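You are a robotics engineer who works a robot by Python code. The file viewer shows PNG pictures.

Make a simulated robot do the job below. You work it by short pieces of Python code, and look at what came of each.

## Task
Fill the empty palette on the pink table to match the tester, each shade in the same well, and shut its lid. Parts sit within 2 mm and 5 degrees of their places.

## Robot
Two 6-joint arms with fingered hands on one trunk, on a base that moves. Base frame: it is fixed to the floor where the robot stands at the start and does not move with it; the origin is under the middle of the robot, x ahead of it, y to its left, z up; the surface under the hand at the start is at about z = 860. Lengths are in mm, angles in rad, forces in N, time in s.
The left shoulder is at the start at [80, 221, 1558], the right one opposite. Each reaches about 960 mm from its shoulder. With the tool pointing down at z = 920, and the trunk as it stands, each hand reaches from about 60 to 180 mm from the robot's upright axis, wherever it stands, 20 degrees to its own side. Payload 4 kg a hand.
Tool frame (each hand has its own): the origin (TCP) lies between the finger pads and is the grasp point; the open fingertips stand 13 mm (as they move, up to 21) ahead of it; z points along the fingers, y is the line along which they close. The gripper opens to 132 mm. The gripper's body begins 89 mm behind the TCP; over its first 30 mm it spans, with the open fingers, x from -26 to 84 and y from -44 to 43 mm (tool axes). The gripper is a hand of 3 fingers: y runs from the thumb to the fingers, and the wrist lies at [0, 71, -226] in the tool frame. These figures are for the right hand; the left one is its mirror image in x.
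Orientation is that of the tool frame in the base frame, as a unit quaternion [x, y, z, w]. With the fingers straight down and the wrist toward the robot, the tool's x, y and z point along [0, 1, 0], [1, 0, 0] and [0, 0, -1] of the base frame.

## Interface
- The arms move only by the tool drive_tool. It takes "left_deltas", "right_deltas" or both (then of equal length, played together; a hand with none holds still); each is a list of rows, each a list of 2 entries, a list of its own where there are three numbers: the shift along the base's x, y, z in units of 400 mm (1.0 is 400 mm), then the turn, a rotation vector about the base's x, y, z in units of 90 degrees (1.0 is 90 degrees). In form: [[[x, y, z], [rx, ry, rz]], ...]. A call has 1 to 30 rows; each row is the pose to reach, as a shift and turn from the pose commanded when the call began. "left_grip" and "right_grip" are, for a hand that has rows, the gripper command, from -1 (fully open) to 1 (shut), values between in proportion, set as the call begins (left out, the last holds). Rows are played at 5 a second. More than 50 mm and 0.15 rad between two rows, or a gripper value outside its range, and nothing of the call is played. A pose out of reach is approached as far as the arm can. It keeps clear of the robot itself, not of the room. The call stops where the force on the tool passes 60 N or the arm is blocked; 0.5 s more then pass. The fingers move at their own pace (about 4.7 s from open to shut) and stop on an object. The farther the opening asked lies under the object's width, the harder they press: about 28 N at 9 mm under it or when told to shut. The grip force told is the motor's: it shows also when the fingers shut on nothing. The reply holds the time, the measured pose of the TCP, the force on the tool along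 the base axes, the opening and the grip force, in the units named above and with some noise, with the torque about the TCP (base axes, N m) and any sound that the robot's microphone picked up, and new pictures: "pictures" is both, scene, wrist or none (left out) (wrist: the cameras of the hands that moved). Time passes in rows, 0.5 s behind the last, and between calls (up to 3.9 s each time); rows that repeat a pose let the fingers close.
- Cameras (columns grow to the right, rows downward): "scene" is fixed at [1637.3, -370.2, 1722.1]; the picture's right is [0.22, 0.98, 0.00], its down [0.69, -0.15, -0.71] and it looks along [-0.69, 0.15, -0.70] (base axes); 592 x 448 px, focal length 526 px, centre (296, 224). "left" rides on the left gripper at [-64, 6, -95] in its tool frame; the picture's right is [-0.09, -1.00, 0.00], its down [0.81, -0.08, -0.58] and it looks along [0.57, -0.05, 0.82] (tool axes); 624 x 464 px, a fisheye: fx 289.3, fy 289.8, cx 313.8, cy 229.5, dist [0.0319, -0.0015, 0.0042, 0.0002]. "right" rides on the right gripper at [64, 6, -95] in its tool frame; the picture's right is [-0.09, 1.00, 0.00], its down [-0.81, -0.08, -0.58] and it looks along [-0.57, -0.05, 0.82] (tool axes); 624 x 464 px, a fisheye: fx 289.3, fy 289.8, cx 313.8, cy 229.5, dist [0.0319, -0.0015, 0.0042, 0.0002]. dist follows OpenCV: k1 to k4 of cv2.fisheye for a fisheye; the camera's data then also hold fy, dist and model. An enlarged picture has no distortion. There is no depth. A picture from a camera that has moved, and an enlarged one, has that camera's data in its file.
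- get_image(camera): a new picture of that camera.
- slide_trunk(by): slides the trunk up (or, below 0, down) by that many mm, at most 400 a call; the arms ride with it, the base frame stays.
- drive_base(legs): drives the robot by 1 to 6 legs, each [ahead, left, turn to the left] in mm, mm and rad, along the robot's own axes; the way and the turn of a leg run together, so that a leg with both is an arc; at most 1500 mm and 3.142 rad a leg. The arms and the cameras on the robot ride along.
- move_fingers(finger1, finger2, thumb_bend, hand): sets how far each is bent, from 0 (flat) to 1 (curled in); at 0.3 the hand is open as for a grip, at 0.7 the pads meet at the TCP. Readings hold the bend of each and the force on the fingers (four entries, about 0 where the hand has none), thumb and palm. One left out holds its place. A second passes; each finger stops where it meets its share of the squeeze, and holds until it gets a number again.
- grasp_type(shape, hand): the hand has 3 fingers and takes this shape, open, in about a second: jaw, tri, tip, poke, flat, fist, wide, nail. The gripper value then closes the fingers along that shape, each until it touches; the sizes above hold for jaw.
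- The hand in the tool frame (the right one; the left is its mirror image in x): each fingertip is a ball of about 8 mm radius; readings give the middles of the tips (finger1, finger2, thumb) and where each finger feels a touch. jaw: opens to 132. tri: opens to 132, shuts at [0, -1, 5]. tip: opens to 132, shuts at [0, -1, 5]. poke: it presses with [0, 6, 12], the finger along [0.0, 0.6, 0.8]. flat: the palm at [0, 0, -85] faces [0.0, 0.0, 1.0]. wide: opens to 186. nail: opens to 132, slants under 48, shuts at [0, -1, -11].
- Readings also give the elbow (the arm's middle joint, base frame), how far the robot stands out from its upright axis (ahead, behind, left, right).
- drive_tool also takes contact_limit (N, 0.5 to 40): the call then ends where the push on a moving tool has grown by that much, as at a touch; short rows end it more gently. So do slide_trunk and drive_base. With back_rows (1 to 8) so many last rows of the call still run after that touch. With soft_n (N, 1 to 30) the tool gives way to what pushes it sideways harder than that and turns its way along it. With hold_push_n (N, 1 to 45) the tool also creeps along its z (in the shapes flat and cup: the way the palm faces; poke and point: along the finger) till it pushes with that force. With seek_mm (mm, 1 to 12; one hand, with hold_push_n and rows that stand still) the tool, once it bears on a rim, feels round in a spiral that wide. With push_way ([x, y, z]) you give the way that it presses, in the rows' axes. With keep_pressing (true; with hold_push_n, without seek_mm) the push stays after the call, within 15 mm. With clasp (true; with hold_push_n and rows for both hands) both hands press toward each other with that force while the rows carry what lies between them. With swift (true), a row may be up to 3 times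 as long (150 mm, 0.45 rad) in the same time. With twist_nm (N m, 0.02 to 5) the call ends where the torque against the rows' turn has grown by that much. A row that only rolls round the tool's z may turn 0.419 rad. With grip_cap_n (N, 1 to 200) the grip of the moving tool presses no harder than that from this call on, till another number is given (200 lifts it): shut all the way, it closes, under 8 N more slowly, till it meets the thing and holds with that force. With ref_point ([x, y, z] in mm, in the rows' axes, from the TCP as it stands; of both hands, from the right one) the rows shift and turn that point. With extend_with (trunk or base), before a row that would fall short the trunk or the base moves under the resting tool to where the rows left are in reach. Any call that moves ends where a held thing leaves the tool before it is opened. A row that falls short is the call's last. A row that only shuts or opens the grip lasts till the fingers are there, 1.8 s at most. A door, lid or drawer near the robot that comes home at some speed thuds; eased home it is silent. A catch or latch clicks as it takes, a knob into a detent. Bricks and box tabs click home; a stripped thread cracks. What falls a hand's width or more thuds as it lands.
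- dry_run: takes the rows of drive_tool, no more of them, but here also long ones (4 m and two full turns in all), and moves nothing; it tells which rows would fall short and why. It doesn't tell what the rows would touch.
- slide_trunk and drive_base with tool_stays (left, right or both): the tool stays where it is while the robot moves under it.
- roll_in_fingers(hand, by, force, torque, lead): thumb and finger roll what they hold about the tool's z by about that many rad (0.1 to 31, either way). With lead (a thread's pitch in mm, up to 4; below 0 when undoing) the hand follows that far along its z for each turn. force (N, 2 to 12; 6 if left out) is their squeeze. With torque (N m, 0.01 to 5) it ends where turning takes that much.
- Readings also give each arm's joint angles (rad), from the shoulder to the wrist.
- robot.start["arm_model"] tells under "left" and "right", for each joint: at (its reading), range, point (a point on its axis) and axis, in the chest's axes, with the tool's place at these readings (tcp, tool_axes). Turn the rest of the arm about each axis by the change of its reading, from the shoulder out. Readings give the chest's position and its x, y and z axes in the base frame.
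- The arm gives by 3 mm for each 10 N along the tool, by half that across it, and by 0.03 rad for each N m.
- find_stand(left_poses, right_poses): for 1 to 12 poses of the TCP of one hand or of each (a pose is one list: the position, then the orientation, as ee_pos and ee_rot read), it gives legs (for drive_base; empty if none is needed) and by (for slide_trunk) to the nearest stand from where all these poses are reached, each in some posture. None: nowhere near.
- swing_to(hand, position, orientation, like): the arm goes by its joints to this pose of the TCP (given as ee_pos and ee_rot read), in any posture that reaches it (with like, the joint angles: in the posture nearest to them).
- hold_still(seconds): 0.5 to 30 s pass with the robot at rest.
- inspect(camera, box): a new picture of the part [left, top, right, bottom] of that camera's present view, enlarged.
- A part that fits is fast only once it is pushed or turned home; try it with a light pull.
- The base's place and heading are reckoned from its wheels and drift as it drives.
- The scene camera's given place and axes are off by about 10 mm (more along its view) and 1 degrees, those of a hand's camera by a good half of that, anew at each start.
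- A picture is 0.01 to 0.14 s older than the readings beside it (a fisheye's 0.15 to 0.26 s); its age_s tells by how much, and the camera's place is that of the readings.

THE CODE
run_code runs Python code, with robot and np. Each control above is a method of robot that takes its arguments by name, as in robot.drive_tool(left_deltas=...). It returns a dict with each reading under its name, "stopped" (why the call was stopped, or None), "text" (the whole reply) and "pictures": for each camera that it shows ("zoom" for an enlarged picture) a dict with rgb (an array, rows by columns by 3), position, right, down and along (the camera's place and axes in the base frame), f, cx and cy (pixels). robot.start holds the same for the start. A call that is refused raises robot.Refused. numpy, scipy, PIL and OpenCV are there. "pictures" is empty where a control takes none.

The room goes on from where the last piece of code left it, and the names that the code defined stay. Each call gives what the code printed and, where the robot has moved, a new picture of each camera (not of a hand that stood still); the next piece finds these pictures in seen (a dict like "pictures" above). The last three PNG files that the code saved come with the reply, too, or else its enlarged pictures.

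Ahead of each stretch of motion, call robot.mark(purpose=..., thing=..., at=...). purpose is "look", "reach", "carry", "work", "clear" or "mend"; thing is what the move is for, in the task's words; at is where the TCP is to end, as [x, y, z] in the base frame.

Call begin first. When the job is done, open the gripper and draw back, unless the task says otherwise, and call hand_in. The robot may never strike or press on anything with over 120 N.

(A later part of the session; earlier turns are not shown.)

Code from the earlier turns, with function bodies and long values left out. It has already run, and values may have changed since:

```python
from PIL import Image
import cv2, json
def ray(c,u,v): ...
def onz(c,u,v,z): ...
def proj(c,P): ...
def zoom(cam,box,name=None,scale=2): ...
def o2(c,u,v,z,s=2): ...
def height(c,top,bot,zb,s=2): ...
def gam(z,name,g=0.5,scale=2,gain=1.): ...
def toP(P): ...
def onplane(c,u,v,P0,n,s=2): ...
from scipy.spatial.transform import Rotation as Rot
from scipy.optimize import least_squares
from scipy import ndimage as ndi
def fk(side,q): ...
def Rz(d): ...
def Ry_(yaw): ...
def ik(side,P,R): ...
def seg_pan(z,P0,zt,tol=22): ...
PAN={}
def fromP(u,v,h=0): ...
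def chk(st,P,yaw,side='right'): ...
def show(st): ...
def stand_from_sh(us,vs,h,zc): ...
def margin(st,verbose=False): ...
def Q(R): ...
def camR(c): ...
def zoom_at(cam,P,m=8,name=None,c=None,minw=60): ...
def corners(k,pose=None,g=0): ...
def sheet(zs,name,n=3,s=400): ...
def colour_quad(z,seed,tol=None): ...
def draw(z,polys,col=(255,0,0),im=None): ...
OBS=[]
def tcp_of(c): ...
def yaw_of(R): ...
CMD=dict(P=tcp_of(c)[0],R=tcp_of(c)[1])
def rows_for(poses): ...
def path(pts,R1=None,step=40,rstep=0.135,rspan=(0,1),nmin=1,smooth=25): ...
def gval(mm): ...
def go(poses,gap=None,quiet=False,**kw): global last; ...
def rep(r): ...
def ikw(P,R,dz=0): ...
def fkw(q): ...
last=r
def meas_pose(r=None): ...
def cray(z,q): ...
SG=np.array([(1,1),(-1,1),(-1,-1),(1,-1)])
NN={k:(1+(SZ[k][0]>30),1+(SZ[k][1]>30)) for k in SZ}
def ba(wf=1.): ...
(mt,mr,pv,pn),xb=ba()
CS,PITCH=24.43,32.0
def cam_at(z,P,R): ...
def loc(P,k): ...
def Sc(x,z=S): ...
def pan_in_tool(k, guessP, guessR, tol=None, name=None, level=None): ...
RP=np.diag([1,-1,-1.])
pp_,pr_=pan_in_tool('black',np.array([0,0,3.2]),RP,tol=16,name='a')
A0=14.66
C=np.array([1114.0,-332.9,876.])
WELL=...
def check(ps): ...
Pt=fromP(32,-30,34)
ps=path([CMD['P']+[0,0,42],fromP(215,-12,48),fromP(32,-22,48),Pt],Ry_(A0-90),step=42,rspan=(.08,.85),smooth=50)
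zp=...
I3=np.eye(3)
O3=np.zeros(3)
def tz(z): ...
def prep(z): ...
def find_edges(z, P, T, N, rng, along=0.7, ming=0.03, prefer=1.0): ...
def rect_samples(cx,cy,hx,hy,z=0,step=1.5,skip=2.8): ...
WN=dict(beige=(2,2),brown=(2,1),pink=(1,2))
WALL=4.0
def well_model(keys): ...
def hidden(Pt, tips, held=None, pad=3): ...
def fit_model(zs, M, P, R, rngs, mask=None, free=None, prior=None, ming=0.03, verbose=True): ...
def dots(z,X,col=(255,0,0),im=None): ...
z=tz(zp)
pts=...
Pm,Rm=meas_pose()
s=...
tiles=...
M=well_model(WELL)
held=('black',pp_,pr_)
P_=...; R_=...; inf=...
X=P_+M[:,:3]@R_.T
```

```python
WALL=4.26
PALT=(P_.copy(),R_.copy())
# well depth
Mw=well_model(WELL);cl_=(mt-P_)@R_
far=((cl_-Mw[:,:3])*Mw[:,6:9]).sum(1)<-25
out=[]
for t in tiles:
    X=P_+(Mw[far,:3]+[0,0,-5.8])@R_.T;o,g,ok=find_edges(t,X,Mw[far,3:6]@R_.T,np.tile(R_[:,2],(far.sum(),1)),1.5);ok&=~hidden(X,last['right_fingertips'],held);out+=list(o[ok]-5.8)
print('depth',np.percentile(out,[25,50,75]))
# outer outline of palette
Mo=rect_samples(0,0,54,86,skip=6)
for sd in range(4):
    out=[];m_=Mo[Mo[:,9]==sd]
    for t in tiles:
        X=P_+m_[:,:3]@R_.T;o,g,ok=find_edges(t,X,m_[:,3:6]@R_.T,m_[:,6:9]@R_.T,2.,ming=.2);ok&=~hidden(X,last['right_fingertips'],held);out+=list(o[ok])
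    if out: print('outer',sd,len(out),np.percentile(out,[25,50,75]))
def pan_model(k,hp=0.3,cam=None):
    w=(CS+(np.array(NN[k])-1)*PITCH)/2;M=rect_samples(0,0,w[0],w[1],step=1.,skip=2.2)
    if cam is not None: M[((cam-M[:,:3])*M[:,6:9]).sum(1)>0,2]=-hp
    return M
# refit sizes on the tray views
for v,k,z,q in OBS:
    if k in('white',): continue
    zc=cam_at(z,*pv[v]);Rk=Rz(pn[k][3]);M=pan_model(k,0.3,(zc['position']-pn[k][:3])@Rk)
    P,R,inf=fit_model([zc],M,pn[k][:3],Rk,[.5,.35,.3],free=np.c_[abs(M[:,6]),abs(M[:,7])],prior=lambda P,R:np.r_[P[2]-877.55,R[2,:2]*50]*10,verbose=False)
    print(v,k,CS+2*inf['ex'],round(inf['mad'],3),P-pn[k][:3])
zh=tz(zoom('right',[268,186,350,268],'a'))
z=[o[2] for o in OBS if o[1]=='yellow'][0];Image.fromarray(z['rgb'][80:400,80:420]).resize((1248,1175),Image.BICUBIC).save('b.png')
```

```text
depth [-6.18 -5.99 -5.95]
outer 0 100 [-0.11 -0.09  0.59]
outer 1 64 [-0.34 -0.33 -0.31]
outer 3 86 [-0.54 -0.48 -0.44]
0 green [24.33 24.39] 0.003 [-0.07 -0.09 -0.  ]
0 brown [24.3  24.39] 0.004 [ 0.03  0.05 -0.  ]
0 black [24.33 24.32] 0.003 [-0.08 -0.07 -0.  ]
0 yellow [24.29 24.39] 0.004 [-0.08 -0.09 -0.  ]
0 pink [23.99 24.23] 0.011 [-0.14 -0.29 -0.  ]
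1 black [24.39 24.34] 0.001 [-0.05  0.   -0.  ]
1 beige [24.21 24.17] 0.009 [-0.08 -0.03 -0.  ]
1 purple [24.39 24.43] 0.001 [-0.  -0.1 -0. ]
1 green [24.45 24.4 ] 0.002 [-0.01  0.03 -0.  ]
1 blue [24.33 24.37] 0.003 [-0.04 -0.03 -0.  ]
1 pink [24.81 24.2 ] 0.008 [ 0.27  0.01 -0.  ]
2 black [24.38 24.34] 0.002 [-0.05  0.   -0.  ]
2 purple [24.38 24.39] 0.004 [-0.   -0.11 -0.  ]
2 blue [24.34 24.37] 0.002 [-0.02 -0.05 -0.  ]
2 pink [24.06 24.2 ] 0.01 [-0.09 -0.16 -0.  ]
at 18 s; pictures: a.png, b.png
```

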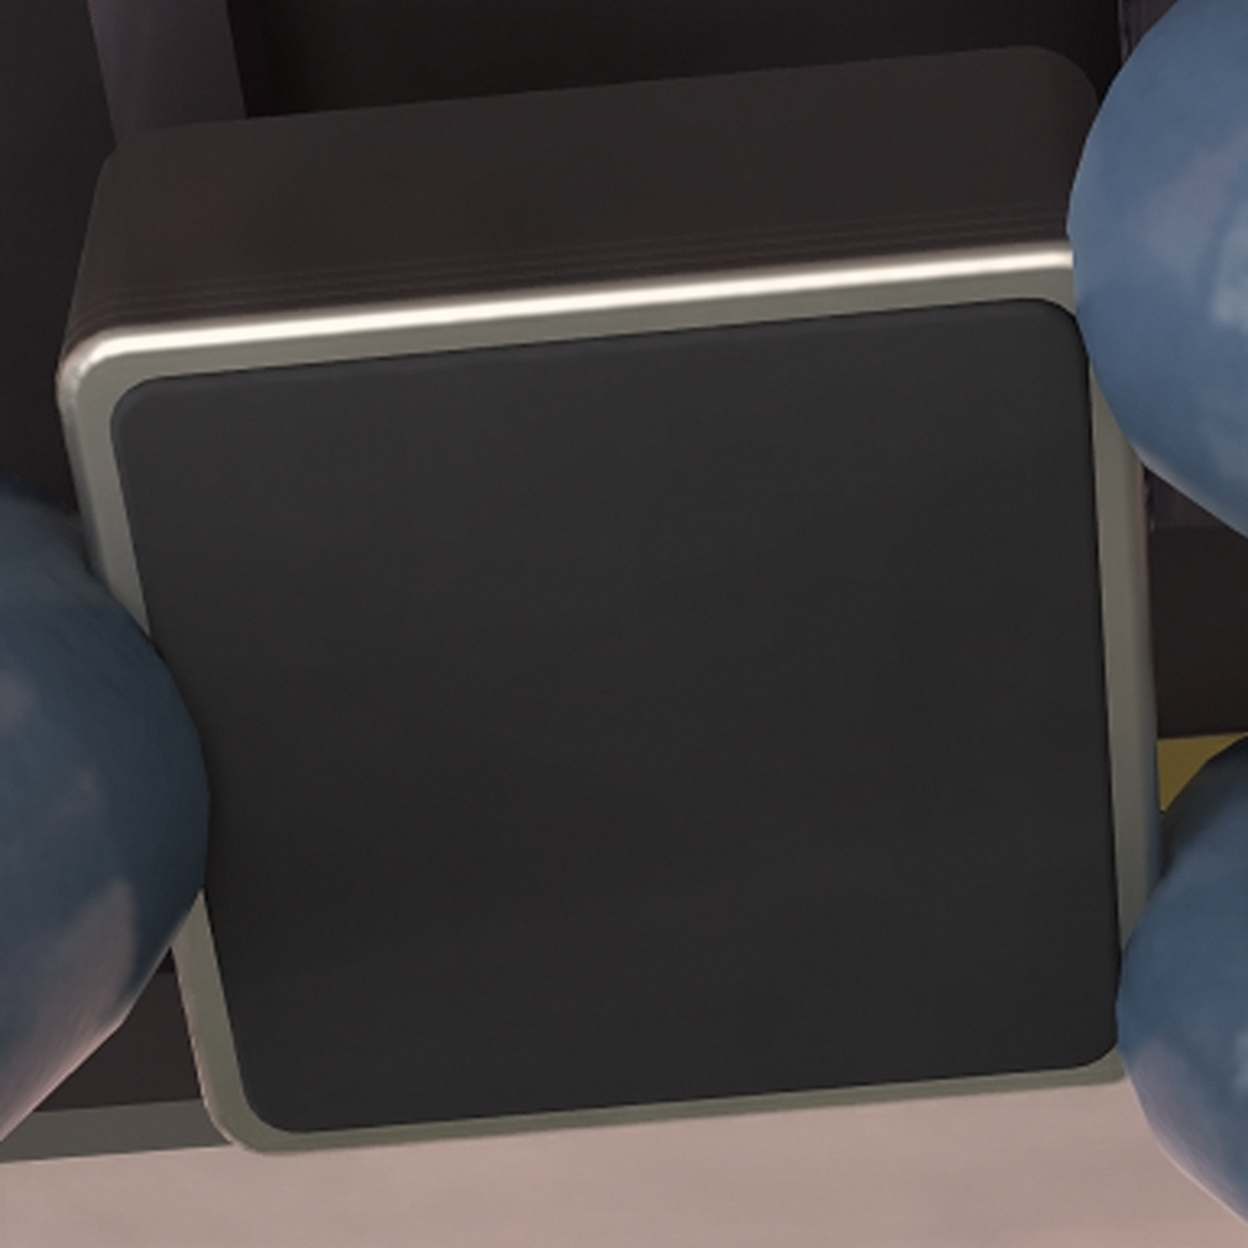

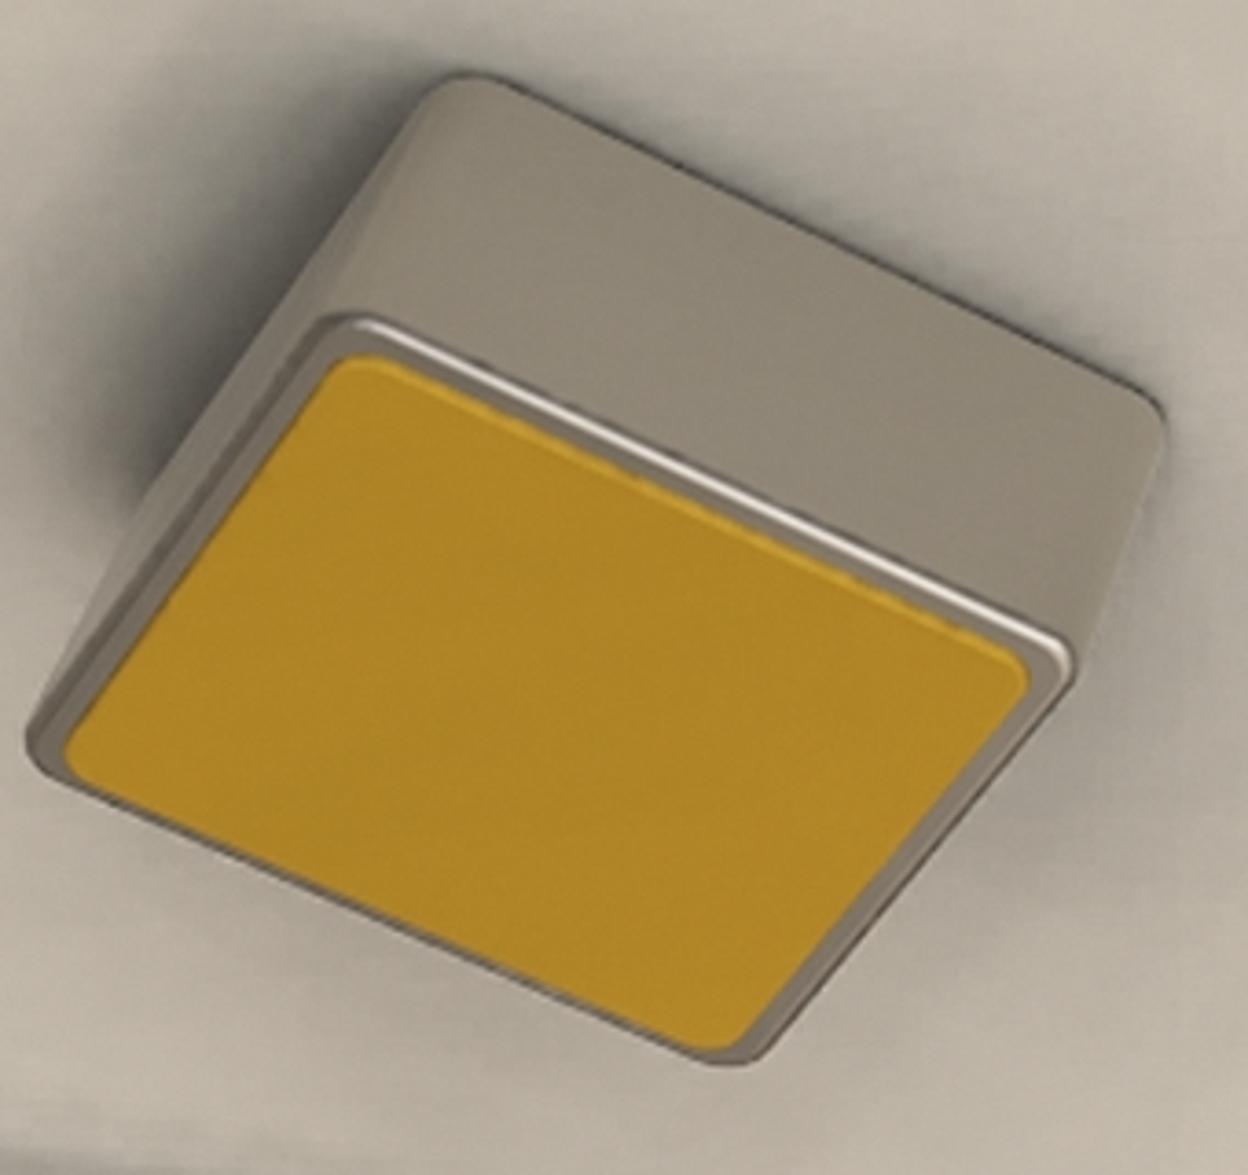

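```python
CS=24.46
def first_edge(z,M,P,R,rng=2.0):
    # step outward from inside the colour to the first clear change
    L=prep(z);s=np.arange(-rng-1,rng,0.05);X=P+M[:,:3]@R.T;N=M[:,6:9]@R.T
    uv=proj(z,(X[:,None]+N[:,None]*s[None,:,None]).reshape(-1,3))-.5
    pr=np.stack([ndi.map_coordinates(L[...,ch],[uv[:,1],uv[:,0]],order=1,mode='nearest') for ch in range(3)],-1).reshape(len(X),len(s),3)
    g=np.linalg.norm(ndi.gaussian_filter1d(pr,1.5,axis=1,order=1,mode='nearest'),axis=2)*2
    j=np.argmax(g>.22,1);return s[j]+.1,j>0
def pan_fit(k,P,R=RP,name=None,held=True,rng=2.0):
    w=CS+(np.array(NN[k])-1)*PITCH;c=tz(robot.get_image(camera='right')['pictures']['right']);P=np.array(P,float)
    z=tz(zoom_at('right',P+np.c_[SG*(w/2+rng+1),np.zeros(4)]@R.T,m=2,c=c))
    M=pan_model(k,.3,(mt-P)@R);mask=lambda X:hidden(X,last['right_fingertips'],None,pad=-.8)
    R00=R
    for it in range(2):
        o,ok=first_edge(z,M,P,R,rng);X=P+M[:,:3]@R.T;ok&=~mask(X);N=M[:,6:9]@R.T;D=X+N*o[:,None]-mt;D/=np.linalg.norm(D,axis=1)[:,None]
        def res(x):
            Rn=Rot.from_rotvec(x[3:]/20).as_matrix()@R;n=np.cross(D[ok],M[ok,3:6]@Rn.T);n/=np.linalg.norm(n,axis=1)[:,None]
            return np.r_[((P+x[:3]+M[ok,:3]@Rn.T-mt)*n).sum(1),x[3:5]*.1]
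        s=least_squares(res,np.zeros(6),loss='soft_l1',f_scale=.03);P=P+s.x[:3];R=Rot.from_rotvec(s.x[3:]/20).as_matrix()@R
    P,R,inf=fit_model([z],M,P,R,[.35,.3,.25],mask=mask,ming=.1,verbose=False)
    print(k,'in tool',P,'rot',np.degrees(Rot.from_matrix(R@RP.T).as_rotvec()),'n',np.bincount(M[inf['I'],9].astype(int),minlength=4),'mad %.3f inl %.2f'%(inf['mad'],inf['inl']))
    if name:
        X=P+M[:,:3]@R.T;Image.fromarray(dots(z,X[inf['I'][np.abs(inf['r'])<.06]],(0,255,0),dots(z,X))).save(name+'.png')
    return P,R
DONE={}
PALB=dict(P=CMD['P']+CMD['R']@P_,R=CMD['R']@R_)
def pal_fit(held=None,name=None,rngs=(2.0,1.2,.7,.4,.3),guess=None):
    P,R=guess or (CMD['R'].T@(PALB['P']-CMD['P']),CMD['R'].T@PALB['R'])
    c=tz(robot.get_image(camera='right')['pictures']['right']);zs=[]
    for v0,v1_ in [(-56,0),(0,56)]:
        for u0,u1 in [(-88,-29),(-29,29),(29,88)]:
            X=P+np.array([[v0,u0,0],[v0,u1,0],[v1_,u0,0],[v1_,u1,0],[(v0+v1_)/2,(u0+u1)/2,0]])@R.T;uv=proj(c,X)
            if uv[:,1].max()<45: continue
            zs.append(tz(zoom_at('right',X,m=2,c=c)))
    M=well_model([k for k in WELL if k not in DONE]) if len(DONE)<10 else np.zeros((0,10))
    nw=len(M);cl=(mt-P)@R
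    def shadow(Xl):
        h=np.zeros(len(Xl),bool)
        for k,(p,r) in DONE.items():
            w=(27+(np.array(NN[k])-1)*PITCH)/2+1.2
            for zz in (1.5,3,6):
                q=(Xl+(cl-Xl)*(zz/cl[2])-p)@r;h|=(np.abs(q[:,0])<w[0])&(np.abs(q[:,1])<w[1])
        return h
    M=M[~shadow(M[:,:3])]
    Mp=[]
    for k,(p,r) in DONE.items():
        m=pan_model(k,.3,(cl-p)@r);Mp.append(np.c_[p+m[:,:3]@r.T,m[:,3:6]@r.T,m[:,6:9]@r.T,m[:,9]])
    mask=lambda X:hidden(X,last['right_fingertips'],held,pad=2)
    Mo=rect_samples(0,0,53.8,85.7,skip=6);Mo=Mo[(((cl-Mo[:,:3])*Mo[:,6:9]).sum(1)<0)&(Mo[:,9]!=2)];Mo=Mo[~shadow(Mo[:,:3])]
    Ma=np.vstack([M]+Mp)
    # coarse search in translation
    Mc=np.vstack([Ma,Mo]);Xc=P+Mc[:,:3]@R.T;vis=~mask(Xc);Xc=Xc[vis]
    gr=np.array(np.meshgrid(*[np.arange(-3,3.01,.3)]*2,np.arange(-2.4,2.41,.6))).reshape(3,-1).T;sc=np.zeros(len(gr))
    for z in zs:
        L=cv2.GaussianBlur(prep(z),(0,0),1.2);g=np.sqrt((cv2.Sobel(L,cv2.CV_32F,1,0)**2+cv2.Sobel(L,cv2.CV_32F,0,1)**2).sum(2));g=np.log1p(g)
        uv=proj(z,Xc);H,W=g.shape;x=Xc[(uv[:,0]>35)&(uv[:,0]<W-35)&(uv[:,1]>35)&(uv[:,1]<H-35)][::2]
        if len(x)==0: continue
        uv=proj(z,(gr[:,None]+x[None]).reshape(-1,3)).astype(int);sc+=g[np.clip(uv[:,1],0,H-1),np.clip(uv[:,0],0,W-1)].reshape(len(gr),-1).sum(1)
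    P0=P;P=P+gr[np.argmax(sc)]
    P,R,inf=fit_model(zs,Mc,P,R,[.8,.6],mask=mask,verbose=False)
    P,R,inf=fit_model(zs,Ma,P,R,[.5,.35,.3],mask=mask,verbose=False)
    Pb,Rb=CMD['P']+CMD['R']@P,CMD['R']@R
    print('palette',Pb,'moved',Pb-PALB['P'],'eul',Rot.from_matrix(Rb).as_euler('xyz',degrees=True),'n',len(inf['I']),'mad %.3f inl %.2f'%(inf['mad'],inf['inl']))
    if inf['inl']>.7: PALB.update(P=Pb,R=Rb)
    if name:
        X=P+Ma[:,:3]@R.T;sheet([dots(t,X[inf['I'][np.abs(inf['r'])<.12]],(0,255,0),dots(t,X)) for t in zs],name,3,420)
    assert inf['inl']>.7,'poor palette fit'
    return P,R
def rel(k,H,PT):
    p=PT[1].T@(H[0]-PT[0]);r=PT[1].T@H[1];b=p+r@[0,0,-12.];e=Rot.from_matrix(r).as_euler('zyx',degrees=True)
    ya=(e[0]+45)%90-45
    print('  ',k,'bottom off well: v %.2f u %.2f  h %.2f  yaw %.2f tilt'%(b[0]-WELL[k][1],b[1]-WELL[k][0],b[2],ya),np.degrees(r[:2,2]))
    return p,r,np.array([b[0]-WELL[k][1],b[1]-WELL[k][0],b[2],ya])
def target(k,H,PT,h,off=(0,0)):
    r=PT[1].T@H[1];ya=round(Rot.from_matrix(r).as_euler('zyx',degrees=True)[0]/90)*90
    Pb,Rb=CMD['P']+CMD['R']@PT[0],CMD['R']@PT[1]
    R=Rb@Rz(ya)@H[1].T
    return Pb+Rb@np.array([WELL[k][1]+off[0],WELL[k][0]+off[1],h+12])-R@H[0],R
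k='black';H=pan_fit(k,[-.3,-.2,3.4],name='a');PT=pal_fit((k,*H));_=rel(k,H,PT)
Pt,Rt=target(k,H,PT,2.5);print(Pt-CMD['P'],np.degrees(Rot.from_matrix(Rt@CMD['R'].T).as_rotvec()))
assert np.linalg.norm(Pt-CMD['P'])<18 and Rot.from_matrix(Rt@CMD['R'].T).magnitude()<.05
r=go(path([Pt],Rt,step=6))
H=pan_fit(k,*H,name='a');PT=pal_fit((k,*H));_=rel(k,H,PT)
```

```text
black in tool [-0.6  -0.24  2.79] rot [ 0.79 -0.62 -0.27] n [21 12 21 12] mad 0.001 inl 0.98
palette [1114.64 -333.9   877.97] moved [-0.02  0.01 -0.03] eul [ 0.01 -0.2  15.06] n 758 mad 0.020 inl 0.95
   black bottom off well: v 1.20 u 1.75  h 17.34  yaw -0.14 tilt [ 0.82 -0.78]
[ -0.91  -1.84 -14.83] [-0.54 -1.    0.13]
t 19.2 stopped None | tcp [1077.83 -310.85  895.79] err [1.87 0.53 0.63] roterr [ 0.4   0.14 -0.37] F [-0.4, 0.1, 0.6] gap 24.4 gf 5.9 [2.6, 2.7, 0.1, 0.1, 5.4, 0.1] tips [[11.6, 19.4, 5.3], [-11.8, 20.4, 4.8], [0.2, -21.3, 4.3]]
    ['right_touch: [[11.9, 13.3, 5.2], [-12.6, 12.3, 4.8], [0.0, -14.4, 3.6]]', "right joints allow a turn about the tool's z of: [1.571, -0.524]"]
black in tool [-0.62 -0.25  2.83] rot [ 0.78 -0.61 -0.28] n [21 12 21 12] mad 0.001 inl 0.98
palette [1114.75 -334.66  875.4 ] moved [ 0.12 -0.76 -2.58] eul [-0.44 -0.42 15.19] n 784 mad 0.019 inl 0.96
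   black bottom off well: v 0.17 u 0.80  h 5.41  yaw -0.12 tilt [ 0.2  -0.44]
at 19 s; pictures: scene, right, a.png
```

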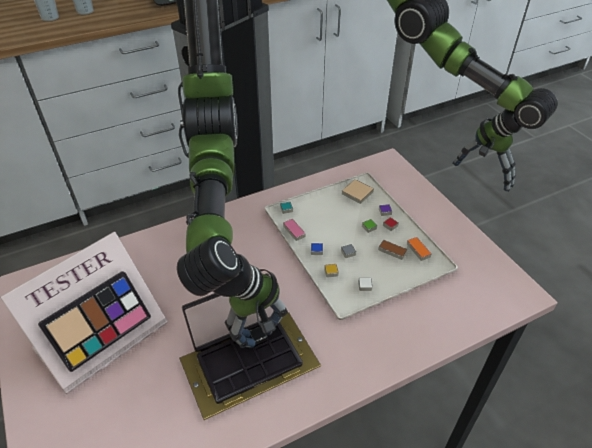

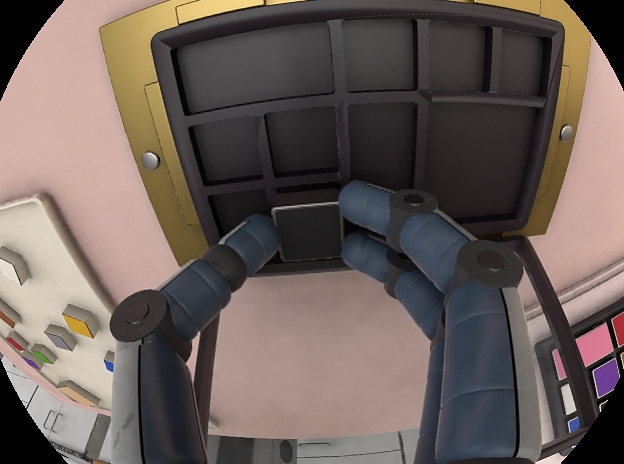

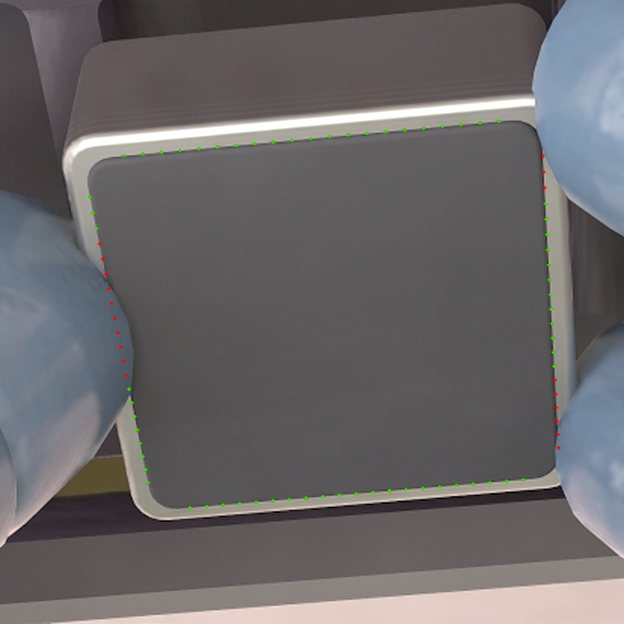

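```python
print(last['right_ee_pos'],last['right_joint angles'],last['chest position'])
PT=pal_fit((k,*H));_=rel(k,H,PT)
r=robot.hold_still(seconds=0.5);last=r;rep(r)
print(last['right_ee_pos'],last['right_joint angles'],last['chest position'])
H=pan_fit(k,*H);PT=pal_fit((k,*H));_=rel(k,H,PT)
Image.fromarray(np.zeros((8,8,3),np.uint8)).save('n.png')
```

```text
[1076.6, -311.2, 895.9] [0.78, 0.471, 0.0, 1.108, 0.661, -1.801, 1.276] [351.0, -188.7, 1474.5]
palette [1114.75 -334.65  875.39] moved [-0.01  0.   -0.01] eul [-0.46 -0.45 15.19] n 788 mad 0.020 inl 0.96
   black bottom off well: v 0.18 u 0.79  h 5.45  yaw -0.12 tilt [ 0.23 -0.46]
t 19.7 stopped None | tcp [1078.28 -310.84  895.37] err [2.31 0.54 0.2 ] roterr [ 0.39  0.12 -0.38] F [-0.9, -0.3, -0.8] gap 24.4 gf 5.9 [2.6, 2.7, 0.0, 0.1, 5.3, 0.1] tips [[11.6, 19.4, 5.3], [-11.8, 20.4, 4.8], [0.2, -21.3, 4.3]]
    ['left_mean force: [-0.2, 0.21, -0.36]', 'right_mean force: [-0.23, 0.02, 0.03]', 'right_touch: [[12.0, 12.6, 4.4], [-11.9, 13.2, 4.5], [-0.1, -14.5, 3.4]]']
[1077.1, -311.2, 895.5] [0.78, 0.471, 0.0, 1.105, 0.661, -1.798, 1.276] [351.0, -188.7, 1474.5]
black in tool [-0.62 -0.25  2.83] rot [ 0.78 -0.61 -0.28] n [21 12 21 12] mad 0.001 inl 0.98
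palette [1114.87 -334.34  876.88] moved [0.13 0.32 1.49] eul [-0.37 -0.29 15.23] n 763 mad 0.022 inl 0.96
   black bottom off well: v -0.03 u 0.56  h 3.82  yaw -0.16 tilt [ 0.07 -0.37]
at 20 s; pictures: scene, n.png
```

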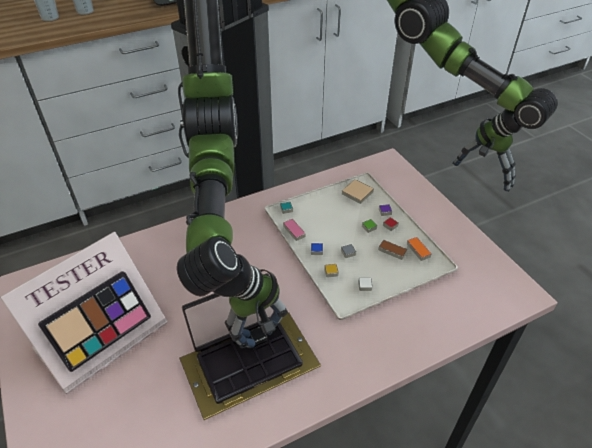

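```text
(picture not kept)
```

```python
def tail(ps,n=2):
    (P0,R0_),(P1,R1)=([(CMD['P'],CMD['R'])]+ps)[-2:]
    rv=Rot.from_matrix(R1@R0_.T).as_rotvec()
    fs={1:[.97,1],2:[.93,.995,1],3:[.9,.99,.999,1]}[n]
    return ps[:-1]+[(P0+(P1-P0)*f,Rot.from_rotvec(rv*f).as_matrix()@R0_) for f in fs]
def shift_to(k,H,PT,h,off=(0,0),gain=1.,yaw=True):
    p=PT[1].T@(H[0]-PT[0]);r=PT[1].T@H[1];b=p+r@[0,0,-12.];ya=(Rot.from_matrix(r).as_euler('zyx',degrees=True)[0]+45)%90-45
    d=np.array([(WELL[k][1]+off[0]-b[0])*gain,(WELL[k][0]+off[1]-b[1])*gain,h-b[2]])
    return CMD['P']+CMD['R']@PT[1]@d,(Rz(-ya) if yaw else I3)@CMD['R']
Pt,Rt=shift_to(k,H,PT,1.0)
r=go(tail(path([Pt],Rt,step=6)))
H=pan_fit(k,*H);PT=pal_fit((k,*H));_=rel(k,H,PT)
z=zoom('right',[262,170,362,270]);gam(z,'a',.7,1)
```

```text
t 20.5 stopped None | tcp [1074.8  -311.9   891.25] err [-1.36  0.02 -1.1 ] roterr [ 0.39  0.29 -0.5 ] F [0.0, 0.8, -0.1] gap 24.4 gf 5.5 [2.8, 2.7, 0.0, 0.0, 5.5, 0.0] tips [[12.2, 18.3, 5.6], [-11.8, 20.4, 4.8], [0.2, -21.3, 4.3]]
    ['right_touch: [[10.3, 12.7, 5.4], [-12.1, 12.9, 4.6], [0.2, -13.7, 4.5]]', "right joints allow a turn about the tool's z of: [1.571, -0.524]"]
black in tool [-0.62 -0.25  2.83] rot [ 0.78 -0.61 -0.28] n [20 12 21 11] mad 0.001 inl 0.98
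palette [1115.34 -333.98  877.49] moved [0.47 0.36 0.62] eul [-0.36 -0.22 15.41] n 756 mad 0.017 inl 0.92
   black bottom off well: v -0.44 u -0.12  h 0.34  yaw -0.19 tilt [ 0.01 -0.35]
at 21 s; pictures: scene, right, a.png
```

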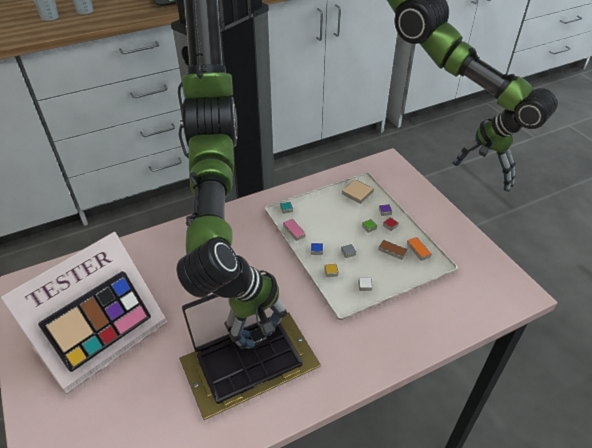

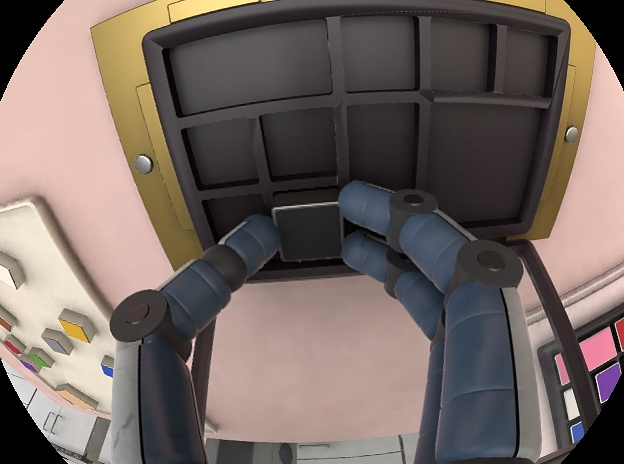

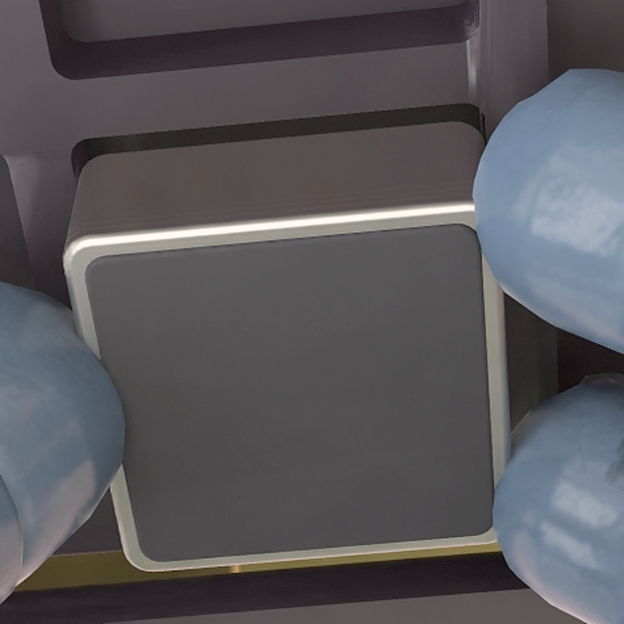

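```python
Pt,Rt=shift_to(k,H,PT,0.3,yaw=False)
ps=[(Pt+[0,0,-d],Rt) for d in (0,.5,1.2,2,2.6,3.1,3.4,3.5)]
r=go(ps,contact_limit=2.5)
H=pan_fit(k,*H);PT=pal_fit((k,*H));_=rel(k,H,PT)
z=zoom('right',[262,170,362,270]);gam(z,'a',.7,1)
```

```text
t 22.3 stopped None | tcp [1077.19 -312.15  887.91] err [ 0.63 -0.46 -0.9 ] roterr [ 0.32  0.24 -0.46] F [-0.9, -0.3, 0.3] gap 24.7 gf 6.2 [3.1, 2.8, 0.0, 0.0, 5.5, 0.0] tips [[12.2, 18.3, 5.6], [-11.8, 20.4, 4.8], [0.2, -21.3, 4.3]]
    ['right_touch: [[10.6, 12.7, 5.3], [-11.3, 14.3, 6.0], [-0.4, -13.1, 4.5]]', "right joints allow a turn about the tool's z of: [1.571, -0.524]"]
black in tool [-0.7  -0.3   2.76] rot [ 0.55 -0.02 -0.45] n [20 11 21 11] mad 0.001 inl 0.98
palette [1114.49 -334.07  876.78] moved [-0.85 -0.09 -0.71] eul [-0.35 -0.21 15.41] n 766 mad 0.019 inl 0.93
   black bottom off well: v 0.87 u -0.13  h -2.43  yaw -0.01 tilt [-0.59 -0.12]
at 22 s; pictures: scene, a.png
```

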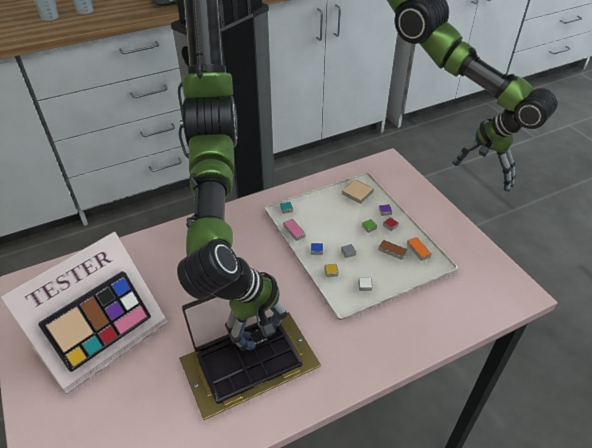

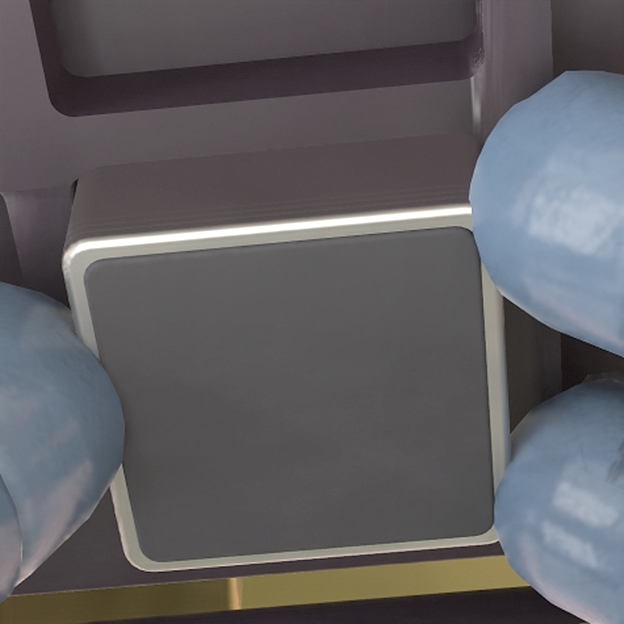

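```python
robot.mark(purpose='clear',thing='black pan',at=CMD['P'].tolist())
r=go([(CMD['P'],CMD['R'])],gap=38)
H=pan_fit(k,H[0]+[-.4,0,3.3],H[1],name='a');PT=pal_fit((k,*H));p_,r_,_=rel(k,H,PT)
z=zoom('right',[262,170,362,270]);gam(z,'a',.7,1);zseat=tz(z);PTseat=PT
```

```text
t 23.5 stopped None | tcp [1077.3  -312.13  887.8 ] err [ 0.74 -0.43 -1.01] roterr [ 0.34  0.23 -0.45] F [0.4, -0.7, 0.1] gap 38.3 gf 0.0 [0.1, 0.3, 0.1, 0.0, 0.0, 0.1] tips [[11.5, 26.6, 5.0], [-11.7, 26.8, 4.9], [0.2, -28.1, 4.2]]
    ['left_mean force: [-0.11, -0.16, 0.27]', 'right_mean force: [-0.08, 0.37, 0.04]', "right joints allow a turn about the tool's z of: [1.571, -0.524]"]
black in tool [-1.61 -0.54  6.41] rot [ 0.47 -0.52 -1.43] n [21 21 21 21] mad 0.001 inl 1.00
palette [1114.37 -334.1   876.96] moved [-0.13 -0.03  0.18] eul [-0.36 -0.22 15.39] n 756 mad 0.019 inl 0.93
   black bottom off well: v 0.01 u 0.07  h -6.27  yaw 0.98 tilt [-0.07 -0.05]
at 24 s; pictures: scene, right, a.png
```

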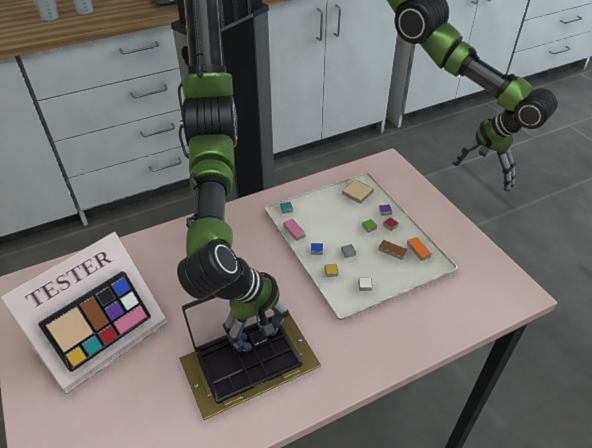

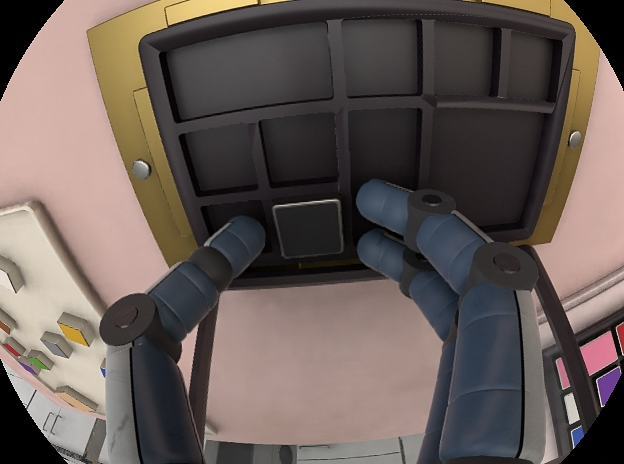

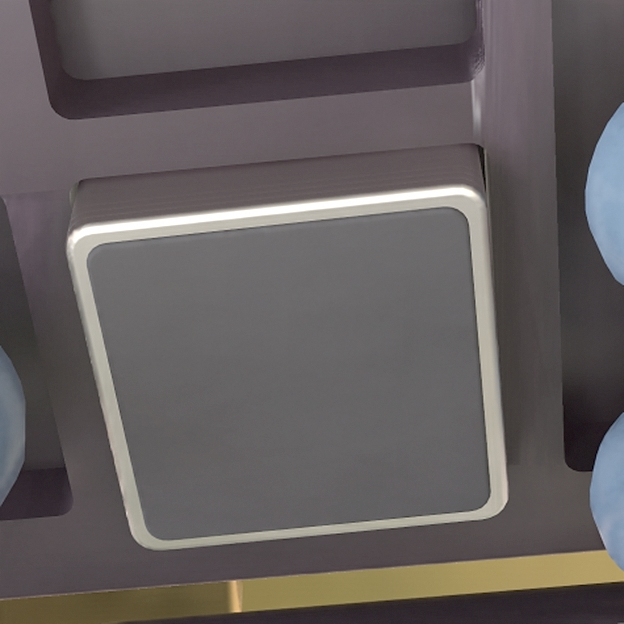

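```python
DONE['black']=(p_,r_)
def Rpan(k,yaw): return Ry_(yaw).T@Rz(PAN[k][3])
def reach(k,yaw,gap,via,hover=18,rspan=(.08,.9)):
    global H
    Pt=PAN[k][:3]+[0,0,4+hover]
    ps=tail(path([CMD['P']+[0,0,34]]+via+[Pt+[0,0,14],Pt],Ry_(yaw),step=44,rspan=rspan,smooth=45))
    assert check(ps)
    robot.mark(purpose='reach',thing=k+' pan',at=(PAN[k][:3]+[0,0,5]).tolist())
    r=go(ps,gap=gap)
    H=look_pan(k)
def look_pan(k,guess=None):
    P=CMD['R'].T@(PAN[k][:3]-CMD['P']) if guess is None else guess;R=CMD['R'].T@Rz(PAN[k][3])
    if NN[k][0]==NN[k][1] or R[0,0]<-.7: R=RP
    P,R=pan_in_tool(k,P,R,tol=16 if k=='white' else None,level=300)
    return pan_fit(k,P,R,name='a',rng=1.2)
k='pink';reach(k,PAN[k][3]-90,38,[fromP(215,-24,48)])
```

```text
15 every row is in reach
t 27.3 stopped None | tcp [ 797.82 -181.01  897.99] err [ 0.72 -0.19 -1.57] roterr [-0.05  0.07 -0.2 ] F [0.3, -0.4, -0.3] gap 39.0 gf 0.0 [0.0, 0.1, 0.0, 0.0, 0.0, 0.0] tips [[11.5, 26.6, 5.0], [-11.7, 26.8, 4.9], [0.2, -28.1, 4.2]]
    ["right joints allow a turn about the tool's z of: [0.698, -0.349]"]
pink in tool [-28.04   0.15  51.46] rot [ 2.03  3.05 -1.61] res 25.26241800013866
Traceback (most recent call last):
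  File "code31", line 11, in reach
    H=look_pan(k)
  File "code31", line 16, in look_pan
    return pan_fit(k,P,R,name='a',rng=1.2)
  File "code26", line 21, in pan_fit
    P,R,inf=fit_model([z],M,P,R,[.35,.3,.25],mask=mask,ming=.1,verbose=False)
            ~~~~~~~~~^^^^^^^^^^^^^^^^^^^^^^^^^^^^^^^^^^^^^^^^^^^^^^^^^^^^^^^^
  File "code24", line 57, in fit_model
    I=np.concatenate(I);Dr=np.vstack(Dr);Oc=np.vstack(Oc)
ValueError: need at least one array to concatenate
at 27 s; pictures: scene, right, 174_zoom.png, 176_zoom.png
```

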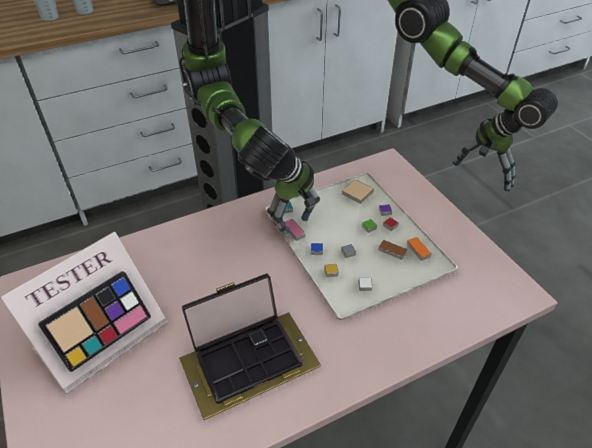

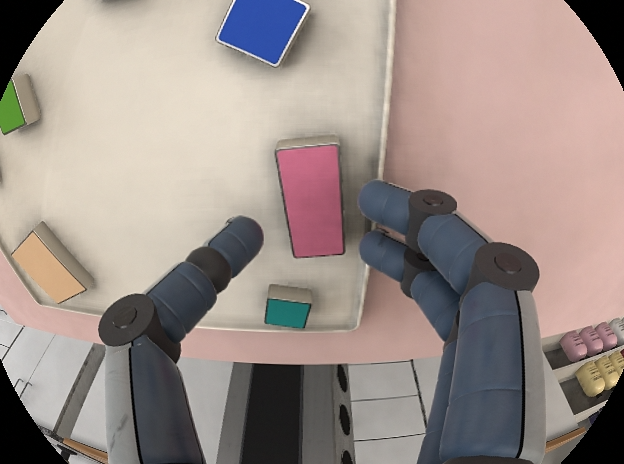

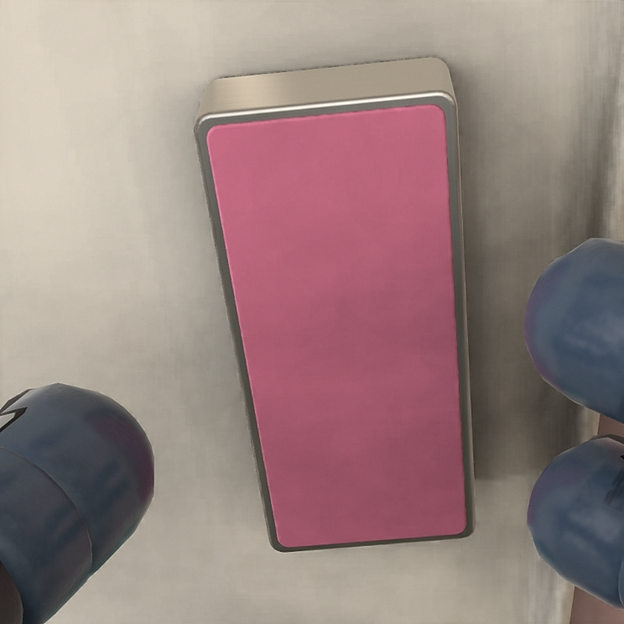

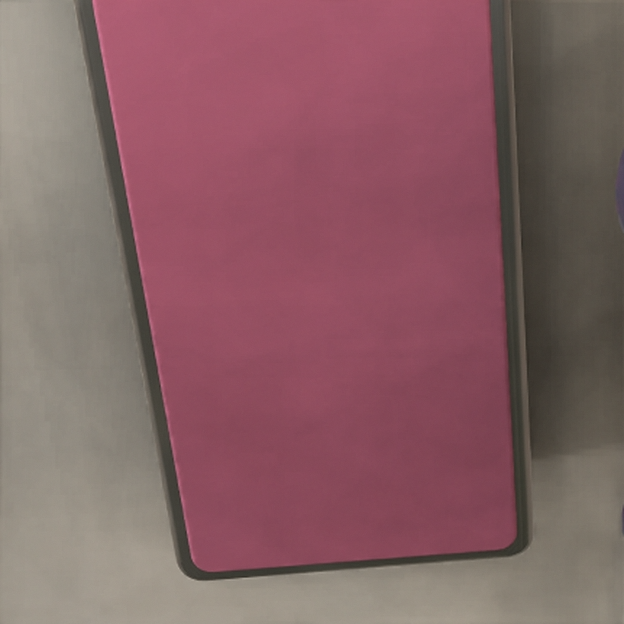

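```python
def look_pan(k,guess=None):
    P=CMD['R'].T@(PAN[k][:3]-CMD['P']) if guess is None else guess
    return pan_fit(k,P,RP,name='a',rng=3)
H=look_pan(k)
zr=tz(zoom('right',[300,60,420,340],'b'))
def gridline(z,pts): return proj(z,pts)
im=zr['rgb'].copy()
for y in (20,25,30,35,40):
    q=proj(zr,[[x,y,H[0][2]+12] for x in (-40,-12,12,40)])
    for u,v in q: cv2.circle(im,(int(u),int(v)),2,(255,0,0),-1)
Image.fromarray(im).resize((1248,1248)).save('b.png')
zoom('scene',[255,190,315,245],'c')
```

```text
pink in tool [-0.19  1.29 22.71] rot [ 0.03  0.08 -0.39] n [21 53 21 53] mad 0.005 inl 1.00
at 27 s; pictures: a.png, b.png, c.png
```

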